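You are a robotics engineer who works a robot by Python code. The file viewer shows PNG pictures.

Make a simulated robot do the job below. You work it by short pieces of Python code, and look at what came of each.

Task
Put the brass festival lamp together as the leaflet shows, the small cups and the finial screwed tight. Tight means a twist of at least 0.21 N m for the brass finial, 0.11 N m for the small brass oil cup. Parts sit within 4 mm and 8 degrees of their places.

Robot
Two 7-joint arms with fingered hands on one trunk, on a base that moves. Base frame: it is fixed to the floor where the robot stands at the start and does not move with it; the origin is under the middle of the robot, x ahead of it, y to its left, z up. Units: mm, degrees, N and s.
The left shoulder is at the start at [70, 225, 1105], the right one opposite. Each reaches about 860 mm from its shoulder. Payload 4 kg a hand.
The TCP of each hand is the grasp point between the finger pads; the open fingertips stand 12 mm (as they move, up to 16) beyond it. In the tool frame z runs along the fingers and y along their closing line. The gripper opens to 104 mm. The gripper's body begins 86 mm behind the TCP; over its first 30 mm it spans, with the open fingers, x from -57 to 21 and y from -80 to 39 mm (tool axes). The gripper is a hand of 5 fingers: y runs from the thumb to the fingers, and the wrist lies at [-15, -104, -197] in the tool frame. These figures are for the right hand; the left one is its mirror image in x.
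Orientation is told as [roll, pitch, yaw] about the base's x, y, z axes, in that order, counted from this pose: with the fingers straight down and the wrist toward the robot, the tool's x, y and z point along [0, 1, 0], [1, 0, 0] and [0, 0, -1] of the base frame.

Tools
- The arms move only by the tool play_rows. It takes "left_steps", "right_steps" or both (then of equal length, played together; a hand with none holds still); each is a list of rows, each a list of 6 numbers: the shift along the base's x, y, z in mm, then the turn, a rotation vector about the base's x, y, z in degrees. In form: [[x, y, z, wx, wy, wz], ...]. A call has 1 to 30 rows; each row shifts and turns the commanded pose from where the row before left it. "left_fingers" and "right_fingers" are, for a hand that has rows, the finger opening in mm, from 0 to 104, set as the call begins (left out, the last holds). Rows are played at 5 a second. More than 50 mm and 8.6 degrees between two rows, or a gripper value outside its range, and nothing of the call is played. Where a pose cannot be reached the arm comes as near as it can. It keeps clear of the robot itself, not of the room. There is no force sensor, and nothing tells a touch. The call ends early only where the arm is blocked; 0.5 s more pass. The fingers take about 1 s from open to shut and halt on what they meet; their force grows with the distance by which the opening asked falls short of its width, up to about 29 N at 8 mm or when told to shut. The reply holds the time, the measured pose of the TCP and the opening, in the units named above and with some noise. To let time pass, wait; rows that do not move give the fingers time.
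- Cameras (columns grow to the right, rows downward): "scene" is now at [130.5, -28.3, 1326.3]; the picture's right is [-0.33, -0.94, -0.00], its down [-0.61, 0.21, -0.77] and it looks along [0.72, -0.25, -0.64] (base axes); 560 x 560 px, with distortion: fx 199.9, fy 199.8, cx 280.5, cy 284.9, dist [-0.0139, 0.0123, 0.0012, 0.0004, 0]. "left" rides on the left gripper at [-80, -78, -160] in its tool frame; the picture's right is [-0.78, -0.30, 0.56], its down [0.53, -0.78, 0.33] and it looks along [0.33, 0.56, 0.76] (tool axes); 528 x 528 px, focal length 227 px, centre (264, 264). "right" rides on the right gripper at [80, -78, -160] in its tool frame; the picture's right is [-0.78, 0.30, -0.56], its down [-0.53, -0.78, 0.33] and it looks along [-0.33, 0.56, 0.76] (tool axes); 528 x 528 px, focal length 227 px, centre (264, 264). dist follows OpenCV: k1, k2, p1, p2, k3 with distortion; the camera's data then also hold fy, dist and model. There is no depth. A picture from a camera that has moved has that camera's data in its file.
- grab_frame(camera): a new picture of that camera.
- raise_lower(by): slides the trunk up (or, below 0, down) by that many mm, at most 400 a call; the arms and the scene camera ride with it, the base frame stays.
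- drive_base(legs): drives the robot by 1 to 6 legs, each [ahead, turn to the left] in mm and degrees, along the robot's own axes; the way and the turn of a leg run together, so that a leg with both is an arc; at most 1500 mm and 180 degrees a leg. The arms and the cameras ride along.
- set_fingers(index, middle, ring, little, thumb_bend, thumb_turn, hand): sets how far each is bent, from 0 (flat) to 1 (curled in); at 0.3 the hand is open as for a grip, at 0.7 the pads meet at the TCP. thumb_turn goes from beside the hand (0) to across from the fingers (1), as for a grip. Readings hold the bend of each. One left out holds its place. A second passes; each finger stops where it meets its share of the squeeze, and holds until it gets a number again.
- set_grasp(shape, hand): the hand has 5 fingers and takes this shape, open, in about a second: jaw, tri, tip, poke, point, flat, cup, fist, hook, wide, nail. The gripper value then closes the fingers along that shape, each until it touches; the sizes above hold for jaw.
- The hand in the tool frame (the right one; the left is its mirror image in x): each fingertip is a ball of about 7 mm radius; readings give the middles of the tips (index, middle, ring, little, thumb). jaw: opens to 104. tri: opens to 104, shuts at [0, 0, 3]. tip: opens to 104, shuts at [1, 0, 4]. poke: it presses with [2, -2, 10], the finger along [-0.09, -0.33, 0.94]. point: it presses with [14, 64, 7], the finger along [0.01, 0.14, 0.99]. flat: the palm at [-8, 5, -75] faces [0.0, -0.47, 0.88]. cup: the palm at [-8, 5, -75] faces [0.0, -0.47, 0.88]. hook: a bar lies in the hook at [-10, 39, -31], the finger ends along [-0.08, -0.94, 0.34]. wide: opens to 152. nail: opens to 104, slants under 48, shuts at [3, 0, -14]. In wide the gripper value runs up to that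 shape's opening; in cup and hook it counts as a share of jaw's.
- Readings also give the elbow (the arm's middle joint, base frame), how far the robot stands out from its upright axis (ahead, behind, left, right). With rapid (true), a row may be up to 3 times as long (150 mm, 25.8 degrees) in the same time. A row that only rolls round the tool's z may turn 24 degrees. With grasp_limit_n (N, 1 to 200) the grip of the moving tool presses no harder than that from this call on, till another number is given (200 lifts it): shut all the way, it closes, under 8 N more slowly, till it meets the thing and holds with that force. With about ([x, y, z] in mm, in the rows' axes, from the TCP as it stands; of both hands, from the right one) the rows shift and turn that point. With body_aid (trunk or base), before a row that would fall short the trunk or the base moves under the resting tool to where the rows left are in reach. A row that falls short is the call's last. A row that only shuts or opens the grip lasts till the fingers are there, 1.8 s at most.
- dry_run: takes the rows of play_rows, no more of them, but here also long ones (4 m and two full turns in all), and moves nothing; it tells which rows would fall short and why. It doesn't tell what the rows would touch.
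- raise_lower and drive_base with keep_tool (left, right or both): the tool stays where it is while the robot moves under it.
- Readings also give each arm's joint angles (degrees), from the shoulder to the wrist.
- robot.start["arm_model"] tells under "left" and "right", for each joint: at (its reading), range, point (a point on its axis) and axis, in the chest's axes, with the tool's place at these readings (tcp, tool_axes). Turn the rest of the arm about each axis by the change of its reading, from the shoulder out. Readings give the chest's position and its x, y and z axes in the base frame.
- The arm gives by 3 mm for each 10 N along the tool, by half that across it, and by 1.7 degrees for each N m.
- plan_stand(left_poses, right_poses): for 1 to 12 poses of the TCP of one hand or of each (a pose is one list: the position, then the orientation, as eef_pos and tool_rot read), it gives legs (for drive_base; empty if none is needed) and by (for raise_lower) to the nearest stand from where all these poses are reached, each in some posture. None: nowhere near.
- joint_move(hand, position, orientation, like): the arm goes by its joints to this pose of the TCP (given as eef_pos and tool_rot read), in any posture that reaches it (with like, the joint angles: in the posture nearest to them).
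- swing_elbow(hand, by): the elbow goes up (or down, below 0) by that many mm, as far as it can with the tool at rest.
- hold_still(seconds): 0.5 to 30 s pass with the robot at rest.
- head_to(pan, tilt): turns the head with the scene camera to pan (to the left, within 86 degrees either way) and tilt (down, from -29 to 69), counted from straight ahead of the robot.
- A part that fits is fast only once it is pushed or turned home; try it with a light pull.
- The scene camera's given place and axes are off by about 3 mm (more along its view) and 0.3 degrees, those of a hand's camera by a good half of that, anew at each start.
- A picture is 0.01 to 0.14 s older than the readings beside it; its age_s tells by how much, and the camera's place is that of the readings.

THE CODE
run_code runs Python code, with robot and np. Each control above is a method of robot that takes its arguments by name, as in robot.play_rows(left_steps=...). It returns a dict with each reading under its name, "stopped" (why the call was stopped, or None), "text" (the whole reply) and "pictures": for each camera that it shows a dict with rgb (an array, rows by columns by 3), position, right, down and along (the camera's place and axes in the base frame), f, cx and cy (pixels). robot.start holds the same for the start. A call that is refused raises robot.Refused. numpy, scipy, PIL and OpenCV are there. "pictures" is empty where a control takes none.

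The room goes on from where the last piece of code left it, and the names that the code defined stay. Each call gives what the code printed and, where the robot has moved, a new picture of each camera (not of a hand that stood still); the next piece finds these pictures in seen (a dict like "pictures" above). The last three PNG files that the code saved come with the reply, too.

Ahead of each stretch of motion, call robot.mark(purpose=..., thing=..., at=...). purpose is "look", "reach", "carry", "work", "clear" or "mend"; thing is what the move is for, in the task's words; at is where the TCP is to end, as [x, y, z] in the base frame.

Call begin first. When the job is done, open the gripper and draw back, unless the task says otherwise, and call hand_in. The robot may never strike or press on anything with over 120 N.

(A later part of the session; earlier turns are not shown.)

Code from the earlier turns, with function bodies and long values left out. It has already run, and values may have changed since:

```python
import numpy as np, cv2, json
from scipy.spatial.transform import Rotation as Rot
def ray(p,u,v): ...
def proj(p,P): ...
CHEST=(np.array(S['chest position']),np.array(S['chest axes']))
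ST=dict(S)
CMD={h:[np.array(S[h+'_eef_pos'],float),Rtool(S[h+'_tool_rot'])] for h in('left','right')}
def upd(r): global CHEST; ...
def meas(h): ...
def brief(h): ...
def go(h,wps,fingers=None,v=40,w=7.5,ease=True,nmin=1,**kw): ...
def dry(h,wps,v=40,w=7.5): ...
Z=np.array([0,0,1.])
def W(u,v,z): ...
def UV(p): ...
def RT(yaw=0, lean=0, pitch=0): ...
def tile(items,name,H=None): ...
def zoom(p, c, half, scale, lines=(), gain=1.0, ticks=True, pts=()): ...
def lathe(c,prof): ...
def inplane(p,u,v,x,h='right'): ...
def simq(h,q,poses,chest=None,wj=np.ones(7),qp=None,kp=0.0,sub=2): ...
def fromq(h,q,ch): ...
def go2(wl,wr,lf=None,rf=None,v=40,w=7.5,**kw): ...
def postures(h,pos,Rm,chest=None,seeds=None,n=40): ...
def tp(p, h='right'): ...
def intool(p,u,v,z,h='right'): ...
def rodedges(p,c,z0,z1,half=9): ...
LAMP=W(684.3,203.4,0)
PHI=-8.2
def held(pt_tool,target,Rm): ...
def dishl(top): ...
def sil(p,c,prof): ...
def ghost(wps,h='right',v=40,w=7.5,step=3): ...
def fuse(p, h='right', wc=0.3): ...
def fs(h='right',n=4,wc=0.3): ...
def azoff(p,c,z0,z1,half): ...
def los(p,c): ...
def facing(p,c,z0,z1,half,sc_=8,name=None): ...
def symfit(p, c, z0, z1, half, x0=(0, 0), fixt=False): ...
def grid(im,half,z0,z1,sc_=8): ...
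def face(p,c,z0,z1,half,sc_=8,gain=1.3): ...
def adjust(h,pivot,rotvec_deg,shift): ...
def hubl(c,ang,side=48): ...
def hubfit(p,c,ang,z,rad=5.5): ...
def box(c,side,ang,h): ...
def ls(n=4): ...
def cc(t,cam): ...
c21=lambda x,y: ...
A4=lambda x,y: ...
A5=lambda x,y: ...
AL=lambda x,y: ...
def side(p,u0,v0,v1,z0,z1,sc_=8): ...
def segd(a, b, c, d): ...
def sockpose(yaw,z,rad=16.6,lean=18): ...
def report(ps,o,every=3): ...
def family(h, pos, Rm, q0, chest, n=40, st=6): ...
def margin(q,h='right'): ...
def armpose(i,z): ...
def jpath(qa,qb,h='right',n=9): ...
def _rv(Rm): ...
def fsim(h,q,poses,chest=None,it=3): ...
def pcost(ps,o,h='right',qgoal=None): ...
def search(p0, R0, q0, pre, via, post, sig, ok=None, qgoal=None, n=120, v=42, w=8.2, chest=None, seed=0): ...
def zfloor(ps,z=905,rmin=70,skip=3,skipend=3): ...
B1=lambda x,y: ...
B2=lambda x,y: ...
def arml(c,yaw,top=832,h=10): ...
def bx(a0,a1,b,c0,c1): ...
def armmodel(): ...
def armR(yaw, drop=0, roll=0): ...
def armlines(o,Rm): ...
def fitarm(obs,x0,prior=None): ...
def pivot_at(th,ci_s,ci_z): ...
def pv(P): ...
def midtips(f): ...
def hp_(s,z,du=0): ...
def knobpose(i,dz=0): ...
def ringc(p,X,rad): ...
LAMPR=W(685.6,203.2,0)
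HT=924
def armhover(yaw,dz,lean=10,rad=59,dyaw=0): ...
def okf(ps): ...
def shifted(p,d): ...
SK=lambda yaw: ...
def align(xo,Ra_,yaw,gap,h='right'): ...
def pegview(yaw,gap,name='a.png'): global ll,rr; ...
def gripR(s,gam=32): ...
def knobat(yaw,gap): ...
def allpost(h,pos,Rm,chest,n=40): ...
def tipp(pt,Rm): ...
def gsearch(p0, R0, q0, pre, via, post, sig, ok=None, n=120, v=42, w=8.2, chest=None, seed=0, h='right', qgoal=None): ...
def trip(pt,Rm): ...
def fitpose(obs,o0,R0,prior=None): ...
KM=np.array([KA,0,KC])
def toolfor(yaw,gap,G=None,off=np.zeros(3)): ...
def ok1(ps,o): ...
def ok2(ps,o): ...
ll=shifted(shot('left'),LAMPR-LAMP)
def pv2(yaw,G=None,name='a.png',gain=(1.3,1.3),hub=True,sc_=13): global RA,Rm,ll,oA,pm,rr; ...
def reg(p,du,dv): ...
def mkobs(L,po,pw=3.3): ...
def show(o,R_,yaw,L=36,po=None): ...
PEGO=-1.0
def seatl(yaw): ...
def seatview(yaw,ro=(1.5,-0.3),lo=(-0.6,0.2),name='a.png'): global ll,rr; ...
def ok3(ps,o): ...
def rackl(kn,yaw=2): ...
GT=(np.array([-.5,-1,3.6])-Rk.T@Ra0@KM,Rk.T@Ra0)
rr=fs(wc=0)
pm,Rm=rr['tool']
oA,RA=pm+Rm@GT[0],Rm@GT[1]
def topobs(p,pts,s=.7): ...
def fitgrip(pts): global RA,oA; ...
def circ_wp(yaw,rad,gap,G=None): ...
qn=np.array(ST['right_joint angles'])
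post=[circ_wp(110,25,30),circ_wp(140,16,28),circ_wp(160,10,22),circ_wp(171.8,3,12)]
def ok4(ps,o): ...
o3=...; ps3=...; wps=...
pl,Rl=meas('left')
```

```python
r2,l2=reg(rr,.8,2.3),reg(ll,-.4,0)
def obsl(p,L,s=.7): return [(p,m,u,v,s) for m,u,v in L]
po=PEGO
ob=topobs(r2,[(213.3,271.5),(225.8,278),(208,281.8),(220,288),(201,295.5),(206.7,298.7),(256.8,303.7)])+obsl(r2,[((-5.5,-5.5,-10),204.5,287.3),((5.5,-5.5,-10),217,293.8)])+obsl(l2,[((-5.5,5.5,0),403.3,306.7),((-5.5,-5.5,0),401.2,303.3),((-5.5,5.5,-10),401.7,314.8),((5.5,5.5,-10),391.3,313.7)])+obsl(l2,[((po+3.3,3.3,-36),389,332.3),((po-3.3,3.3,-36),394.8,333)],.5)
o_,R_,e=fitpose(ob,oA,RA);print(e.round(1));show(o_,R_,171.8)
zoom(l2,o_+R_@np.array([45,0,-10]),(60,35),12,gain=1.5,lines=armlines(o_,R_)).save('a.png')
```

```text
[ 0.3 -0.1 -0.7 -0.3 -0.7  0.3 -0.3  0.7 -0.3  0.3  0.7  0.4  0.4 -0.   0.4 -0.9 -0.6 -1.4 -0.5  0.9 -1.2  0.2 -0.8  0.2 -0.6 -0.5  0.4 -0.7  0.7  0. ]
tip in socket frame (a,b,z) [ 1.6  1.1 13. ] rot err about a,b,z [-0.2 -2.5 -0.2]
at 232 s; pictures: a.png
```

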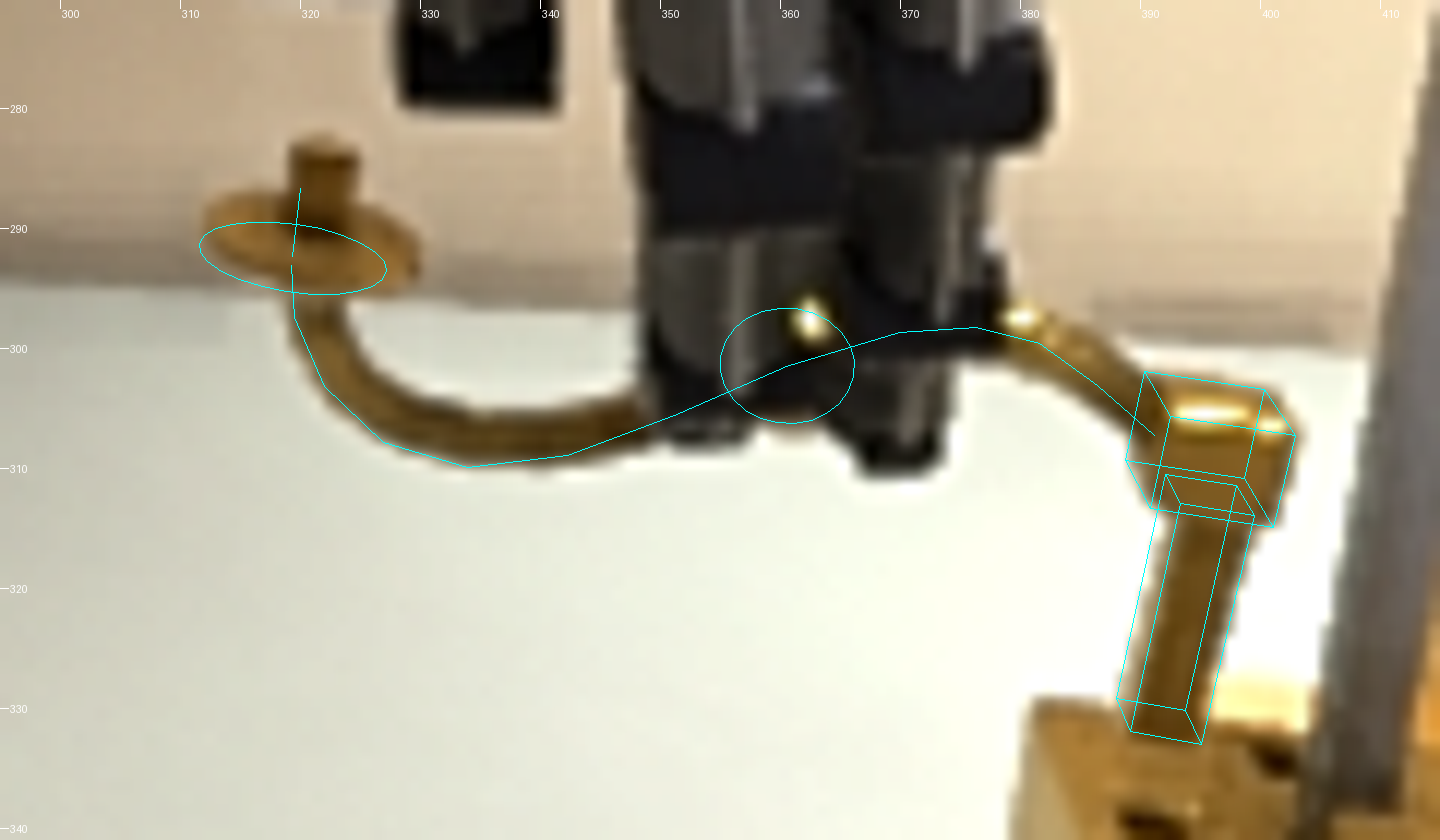

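```python
PIN=(90.5,0,10.5)
o_,R_,e=fitpose(ob+obsl(l2,[(PIN,322,283.7)],1.0),oA,RA);print(e[-2:].round(1));show(o_,R_,171.8)
def regrip(o_,R_,yaw):
    c=proj(r2,SK(yaw));dd=ray(rr,*c)[1]-ray(r2,*c)[1];dist=np.linalg.norm(SK(yaw)-rr['position'])
    return (Rm.T@(o_+dd*dist-pm),Rm.T@R_)
GR=regrip(o_,R_,171.8)
P1=align(o_,R_,171.8,2.5)
robot.mark(purpose='carry',thing='S-arm',at=P1[0].round().tolist())
go('right',[(P1[0]+4*Z,P1[1],3),(P1[0],P1[1],1.5)],w=2,ease=False)
pv2(171.8,gain=(1.7,1.4))
```

```text
[-1.1  0.9]
tip in socket frame (a,b,z) [ 1.8  1.3 13.1] rot err about a,b,z [ 0.1 -3.1 -0.7]
right t 233.5 pos [734.3, 113.6, 959.1] rot [10.1, -1.2, 161.4] w 5.1 q [71.4, 1.7, -83.1, 36.1, 108.3, -98.1, -103.1] err [-2.8 -2.4  0.7] [ 0.3 -0.5  0.2] stopped None
at 234 s; pictures: scene, right, a.png, b.png
```

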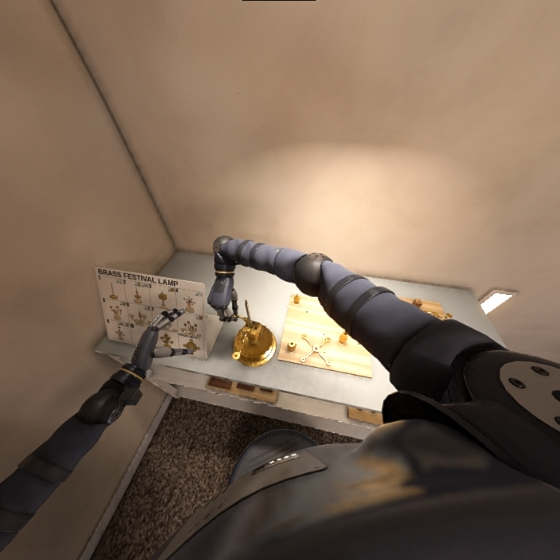

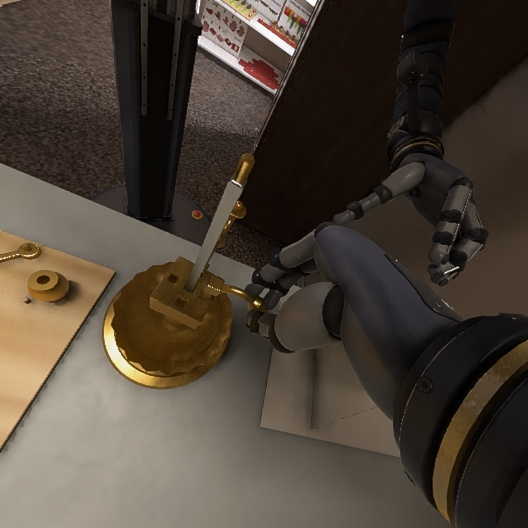

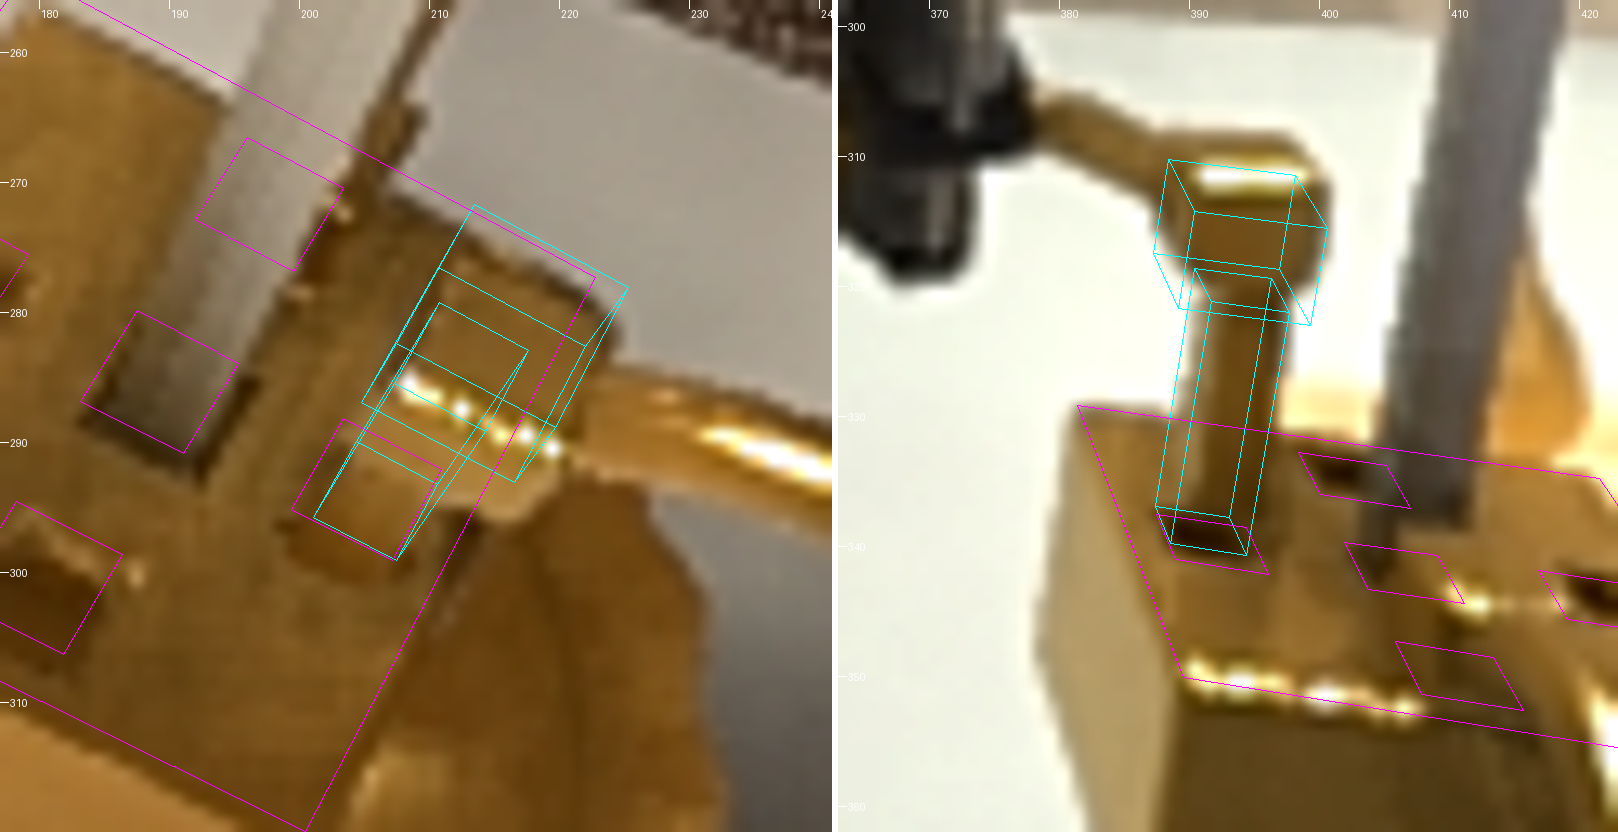

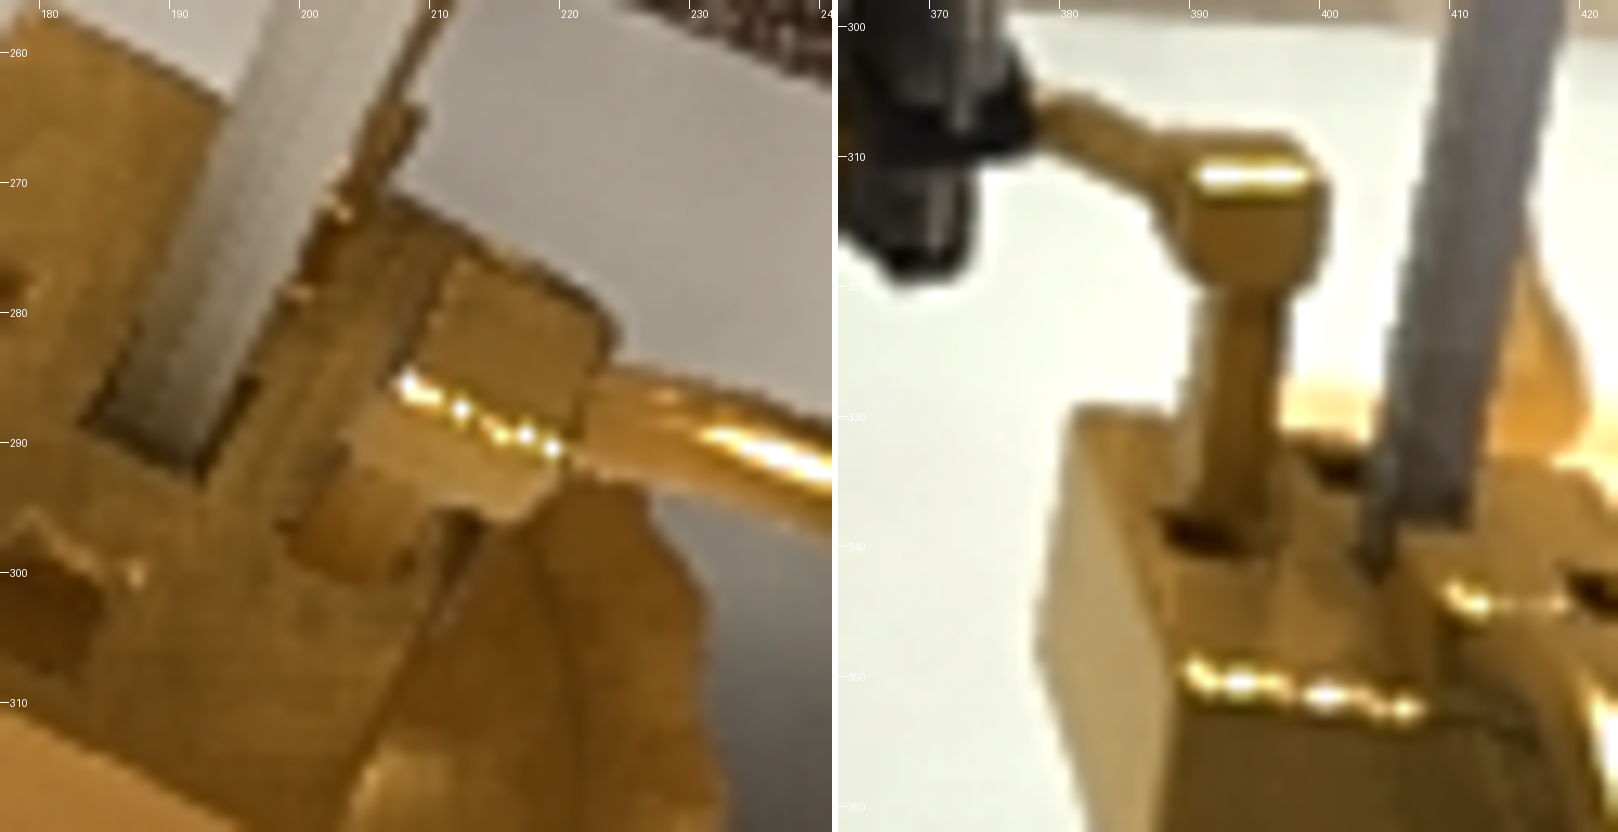

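```python
r2,l2=reg(rr,.6,2.0),reg(ll,-.4,0)
zoom(l2,o_+R_@np.array([45,0,-22]),(60,35),12,gain=1.5,lines=armlines(oA,RA)).save('a.png')
zoom(rr,(240,300),(45,32),14,gain=1.7,lines=armlines(oA,RA)).save('b.png')
print(ST['right_fingertips'])
```

```text
[[9.0, 10.6, 3.6], [-10.2, 9.7, 3.5], [-24.9, -3.9, -64.9], [-37.4, -5.9, -70.5], [-0.2, -10.3, 3.3]]
at 234 s; pictures: a.png, b.png
```

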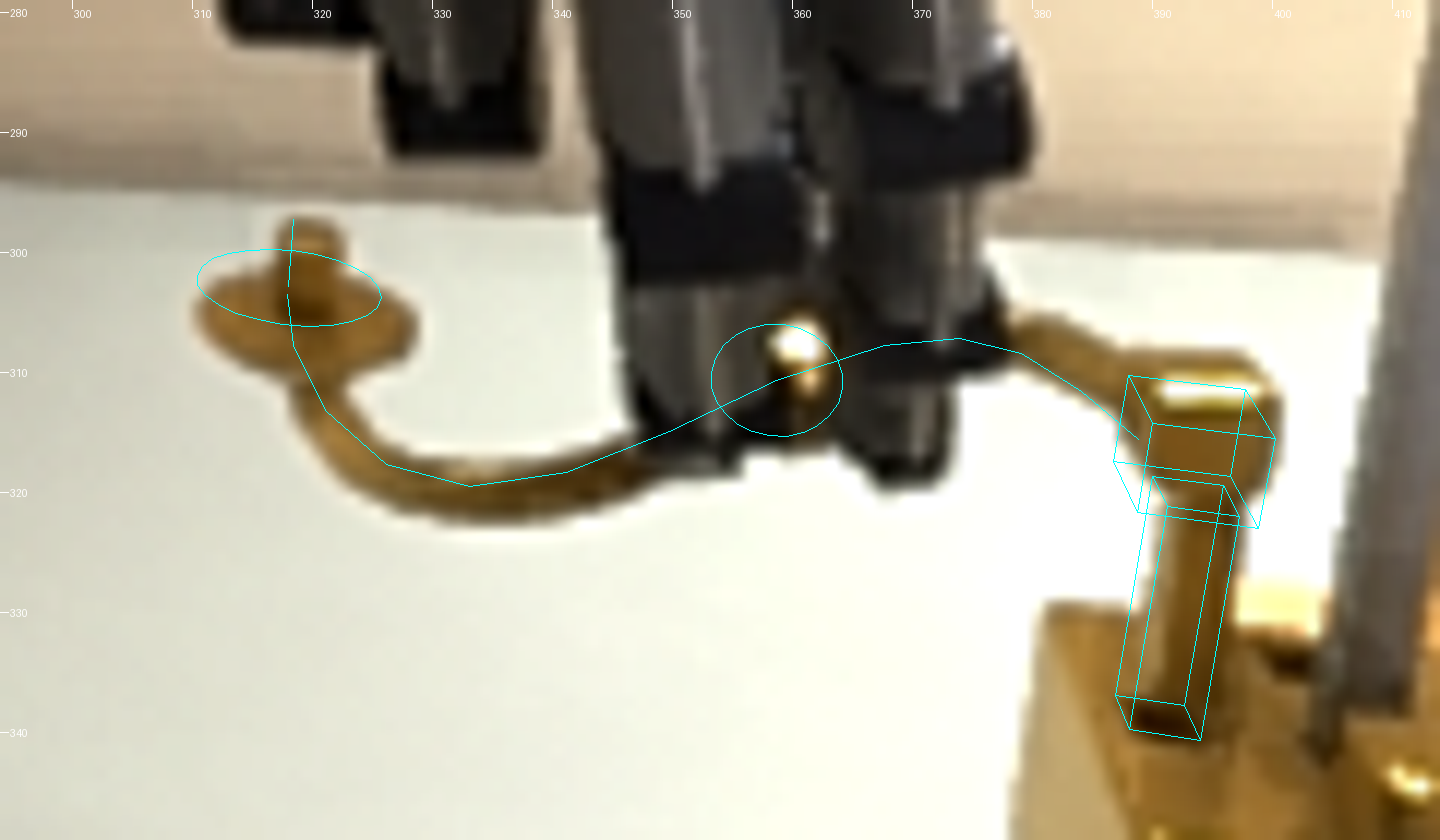

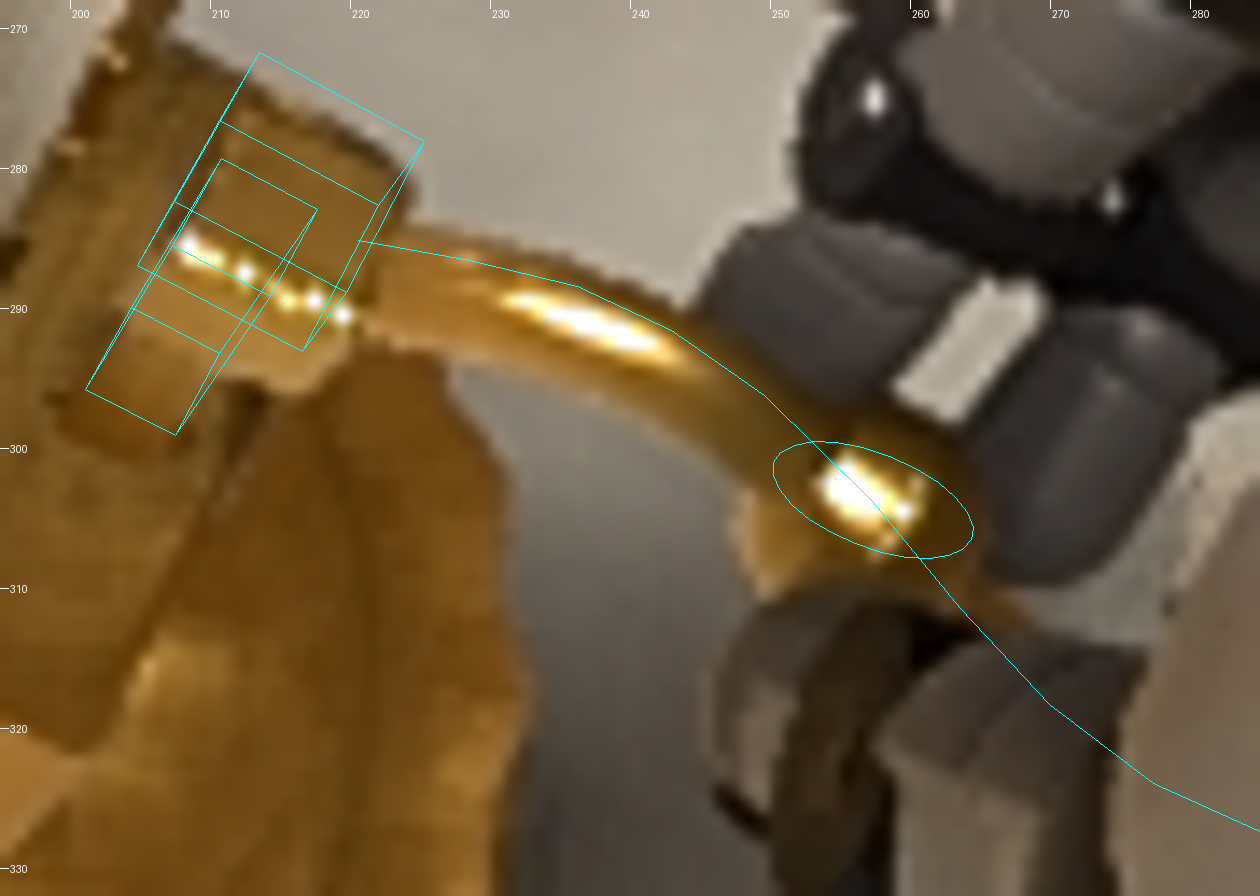

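```python
ob=topobs(r2,[(212,275),(224.5,281),(207.3,285),(220.3,291),(200,298),(206,301),(256.5,304.5)])+obsl(r2,[((-5.5,-5.5,-10),203.3,290),((5.5,-5.5,-10),216.5,296.3)])+obsl(l2,[((-5.5,5.5,0),400.8,311.8),((-5.5,-5.5,0),398.3,308.3),((-5.5,5.5,-10),399.7,320.3),((5.5,5.5,-10),389.7,319.8)])+obsl(l2,[((po+3.3,3.3,-36),390.3,338),((po-3.3,3.3,-36),396,338.3)],.7)+obsl(l2,[(PIN,320,298)],1)
o_,R_,e=fitpose(ob,oA,RA);print(e.round(1));show(o_,R_,171.8)
G2=regrip(o_,R_,171.8);print(G2[0]+G2[1]@KM,GR[0]+GR[1]@KM)
ln=armlines(o_,R_)[:12]+[(l,1) for l in hubl(LAMPR+HT*Z,PHI)];c=SK(171.8)+14*Z
tile([zoom(r2,c,(32,32),13,gain=1.7,lines=ln),zoom(l2,c,(30,32),13,gain=1.4,lines=ln)],'a.png')
```

```text
[ 0.4 -0.9  0.1 -1.  -0.6  1.1 -0.9  1.1 -0.9 -0.   0.1 -0.   1.4  0.5  0.8  0.  -0.5 -0.9  0.2  1.2 -0.7  0.6  0.4 -0.2  0.5 -0.5 -0.3 -0.5 -0.2 -0.2 -0.9
  0.1]
tip in socket frame (a,b,z) [-1.2 -2.8  3.3] rot err about a,b,z [0.5 2.  3.8]
[1.  0.5 1.4] [1.3 1.3 2. ]
at 234 s; pictures: a.png
```

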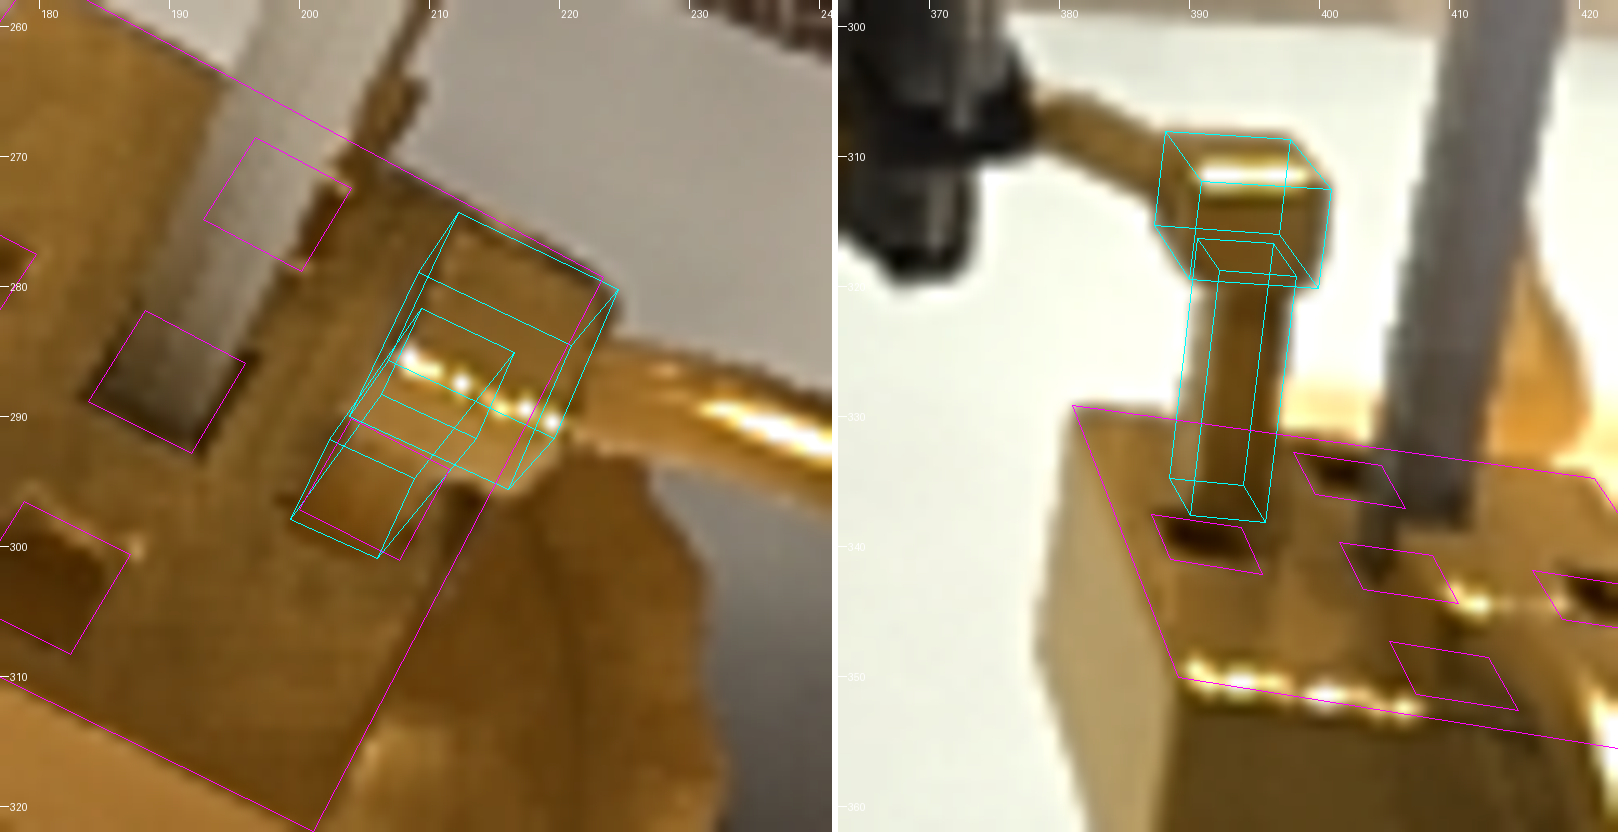

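```python
GR=G2
P1=align(o_,R_,171.8,3.0)
robot.mark(purpose='carry',thing='S-arm',at=P1[0].round().tolist())
go('right',[(P1[0],P1[1],1.5)],w=2,ease=False,fingers=0,grasp_limit_n=8)
pv2(171.8,gain=(1.7,1.4))
```

```text
right t 234.6 pos [735.3, 115.2, 963.3] rot [8.3, -1.1, 157.5] w 5.1 q [70.7, 5.4, -81.7, 42.4, 108.5, -94.5, -98.5] err [-1.8 -0.7  3.6] [ 0.2 -0.1  0.1] stopped None
at 235 s; pictures: scene, right, a.png, b.png
```

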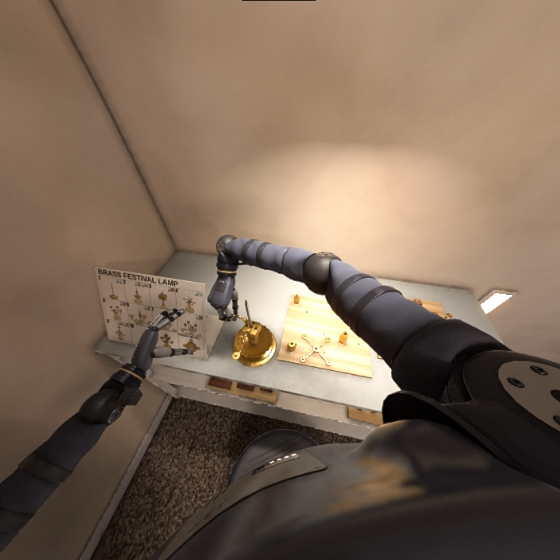

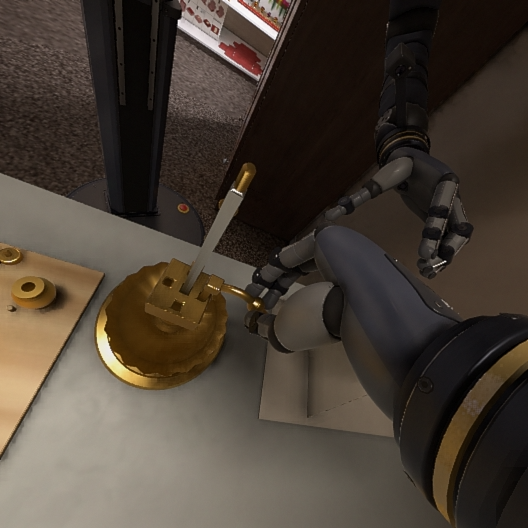

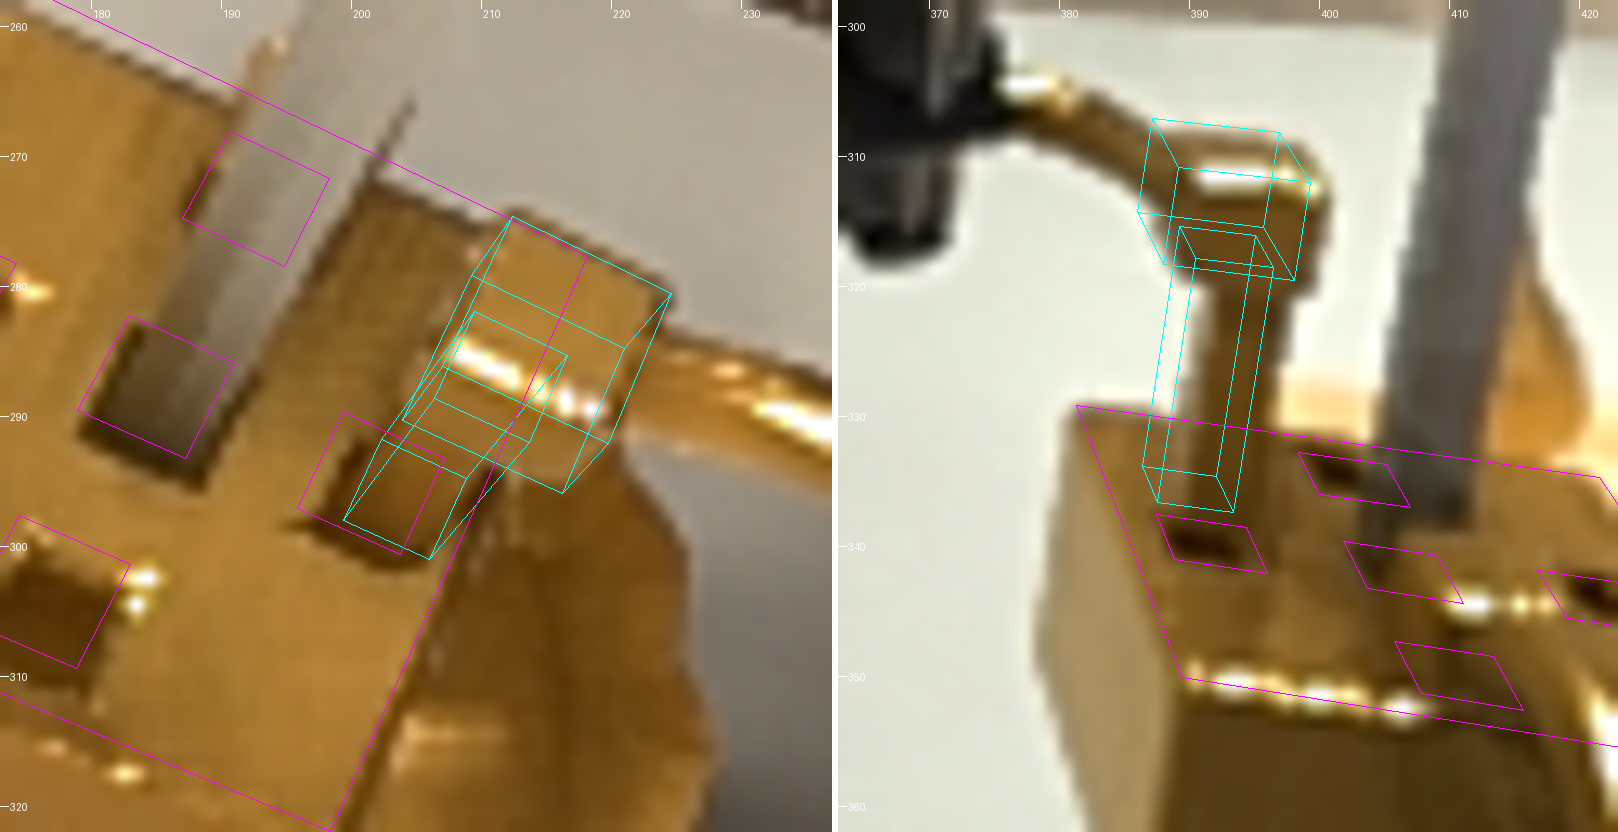

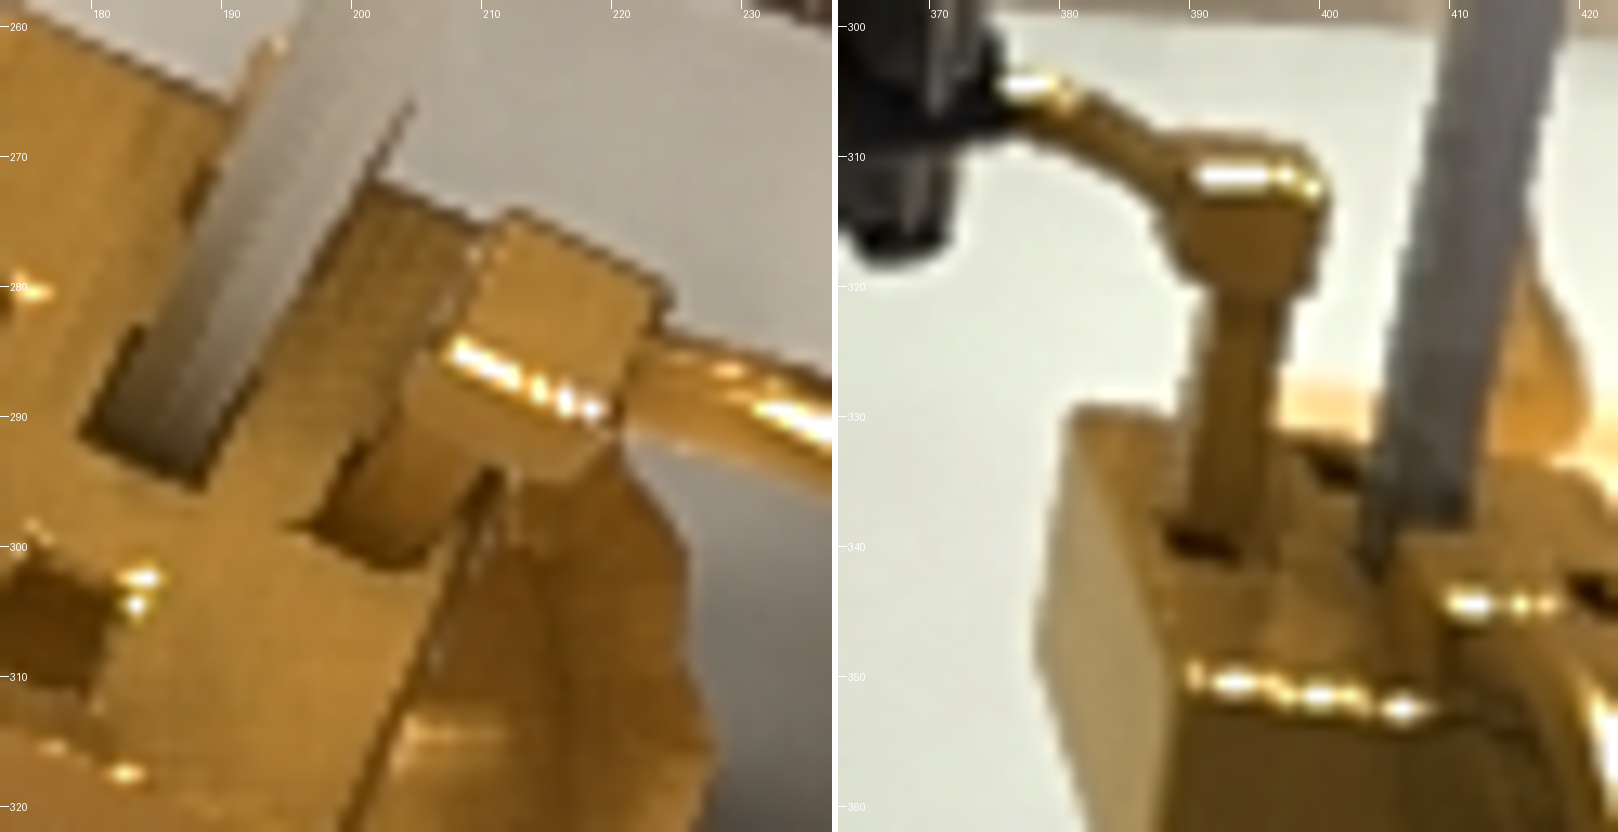

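```python
r2,l2=reg(rr,.75,2.1),reg(ll,-.4,0)
ob=topobs(r2,[(212.3,274),(225,280.3),(207.3,284.3),(220,290.3),(199.3,297.3),(205.3,300.3),(256.5,304.3)])+obsl(r2,[((-5.5,-5.5,-10),203.7,289.5),((5.5,-5.5,-10),216.3,295.7)])+obsl(l2,[((-5.5,5.5,0),401,312.5),((-5.5,-5.5,0),398.7,308.8),((-5.5,5.5,-10),399.8,321),((5.5,5.5,-10),389.5,320)])+obsl(l2,[((po+3.3,3.3,-36),389.7,338.5),((po-3.3,3.3,-36),395.7,339)],.7)
o_,R_,e=fitpose(ob,oA,RA);print(e.round(1));show(o_,R_,171.8)
def chk(yaw,name='a.png'):
    ln=armlines(o_,R_)[:12]+[(l,1) for l in hubl(LAMPR+HT*Z,PHI)];c=SK(yaw)+14*Z
    tile([zoom(r2,c,(32,32),13,gain=1.7,lines=ln),zoom(l2,c,(30,32),13,gain=1.4,lines=ln)],name)
chk(171.8)
zoom(l2,o_+R_@np.array([45,0,-10]),(60,35),12,gain=1.5,lines=armlines(o_,R_)).save('b.png')
```

```text
[ 0.4 -0.4 -0.5 -0.8 -0.1  1.  -0.3  1.1 -0.8 -0.2  0.1 -0.1  0.5  0.2  0.3 -0.4 -0.4 -1.1 -0.2  1.  -0.5  0.6 -0.1 -0.3  0.1 -0.4 -0.2 -0.7 -0.3 -0.3]
tip in socket frame (a,b,z) [-0.1  0.2  4.2] rot err about a,b,z [-0.2  1.5  0. ]
at 235 s; pictures: a.png, b.png
```

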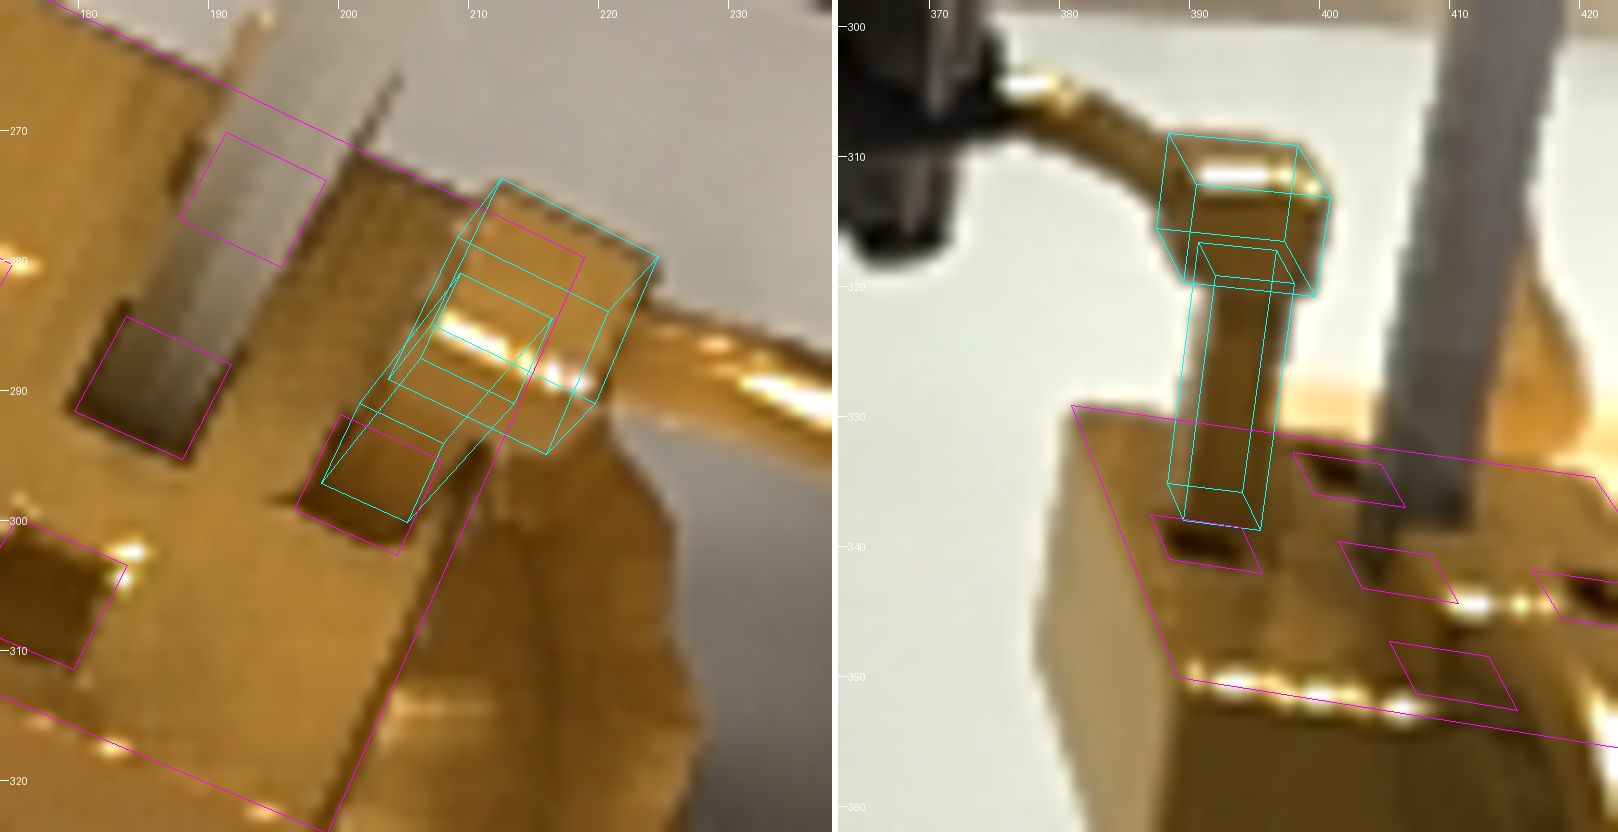

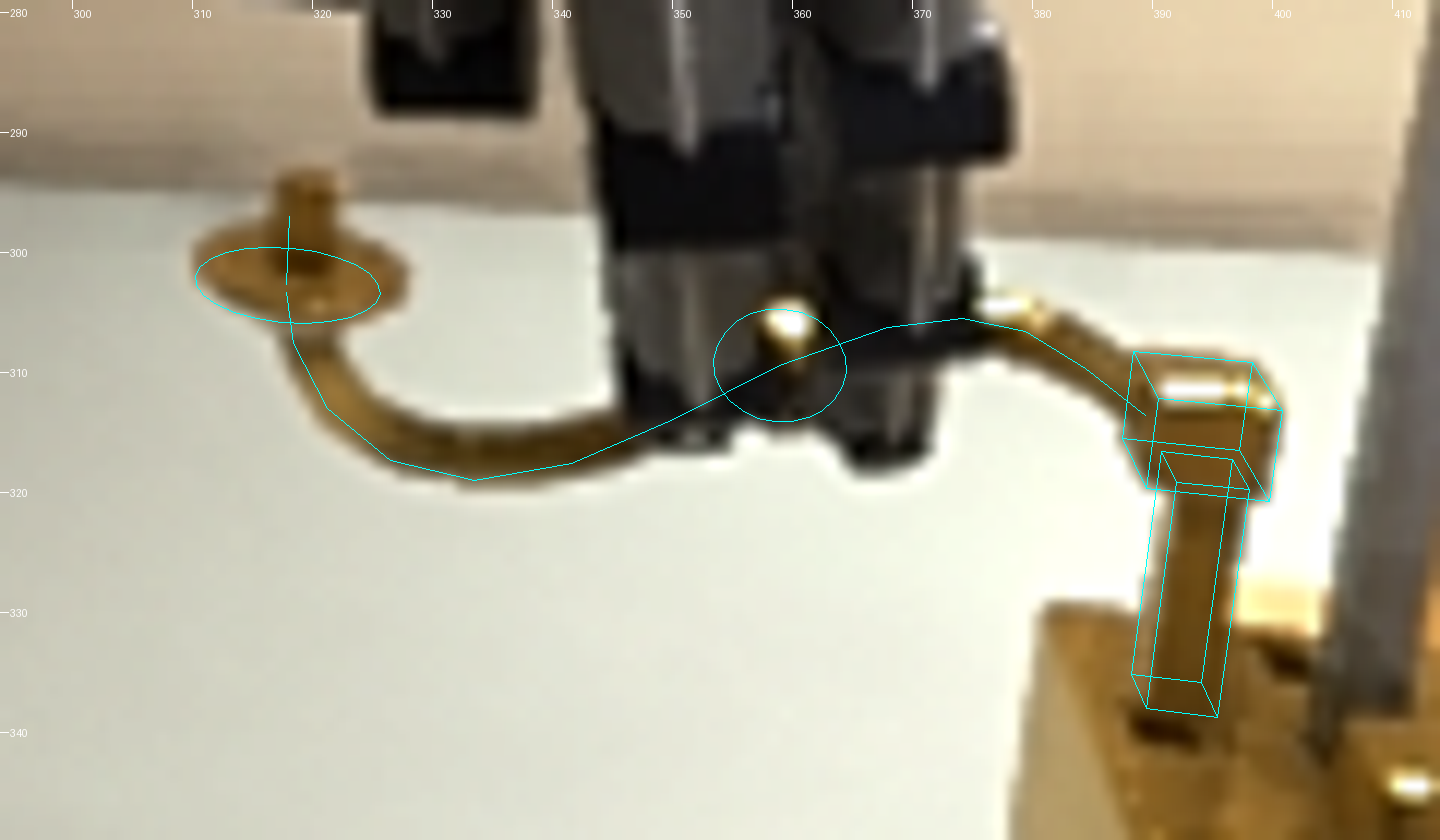

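```python
GR=regrip(o_,R_,171.8)
def trunk(by,keep=None):
    z0=CHEST[0][2]
    r=upd(robot.raise_lower(by=by,**({'keep_tool':keep} if keep else {})))
    for h in('left','right'):
        if keep not in(h,'both'):CMD[h][0]=CMD[h][0]+by*Z
    print('trunk',z0,'->',CHEST[0][2],r['stopped']);brief('right')
robot.mark(purpose='carry',thing='S-arm',at=(CMD['right'][0]-30*Z).round().tolist())
trunk(-8)
pv2(171.8,gain=(1.7,1.4))
```

```text
trunk 1319.6 -> 1309.8 None
right t 235.4 pos [736.3, 116.0, 955.5] rot [8.3, -1.1, 157.6] w 5.1 q [71.3, 5.4, -82.8, 42.4, 109.7, -94.2, -98.6] err [-0.8  0.1  3.8] [ 0.2 -0.1  0.2] stopped None
at 235 s; pictures: scene, right, left, a.png, b.png
```

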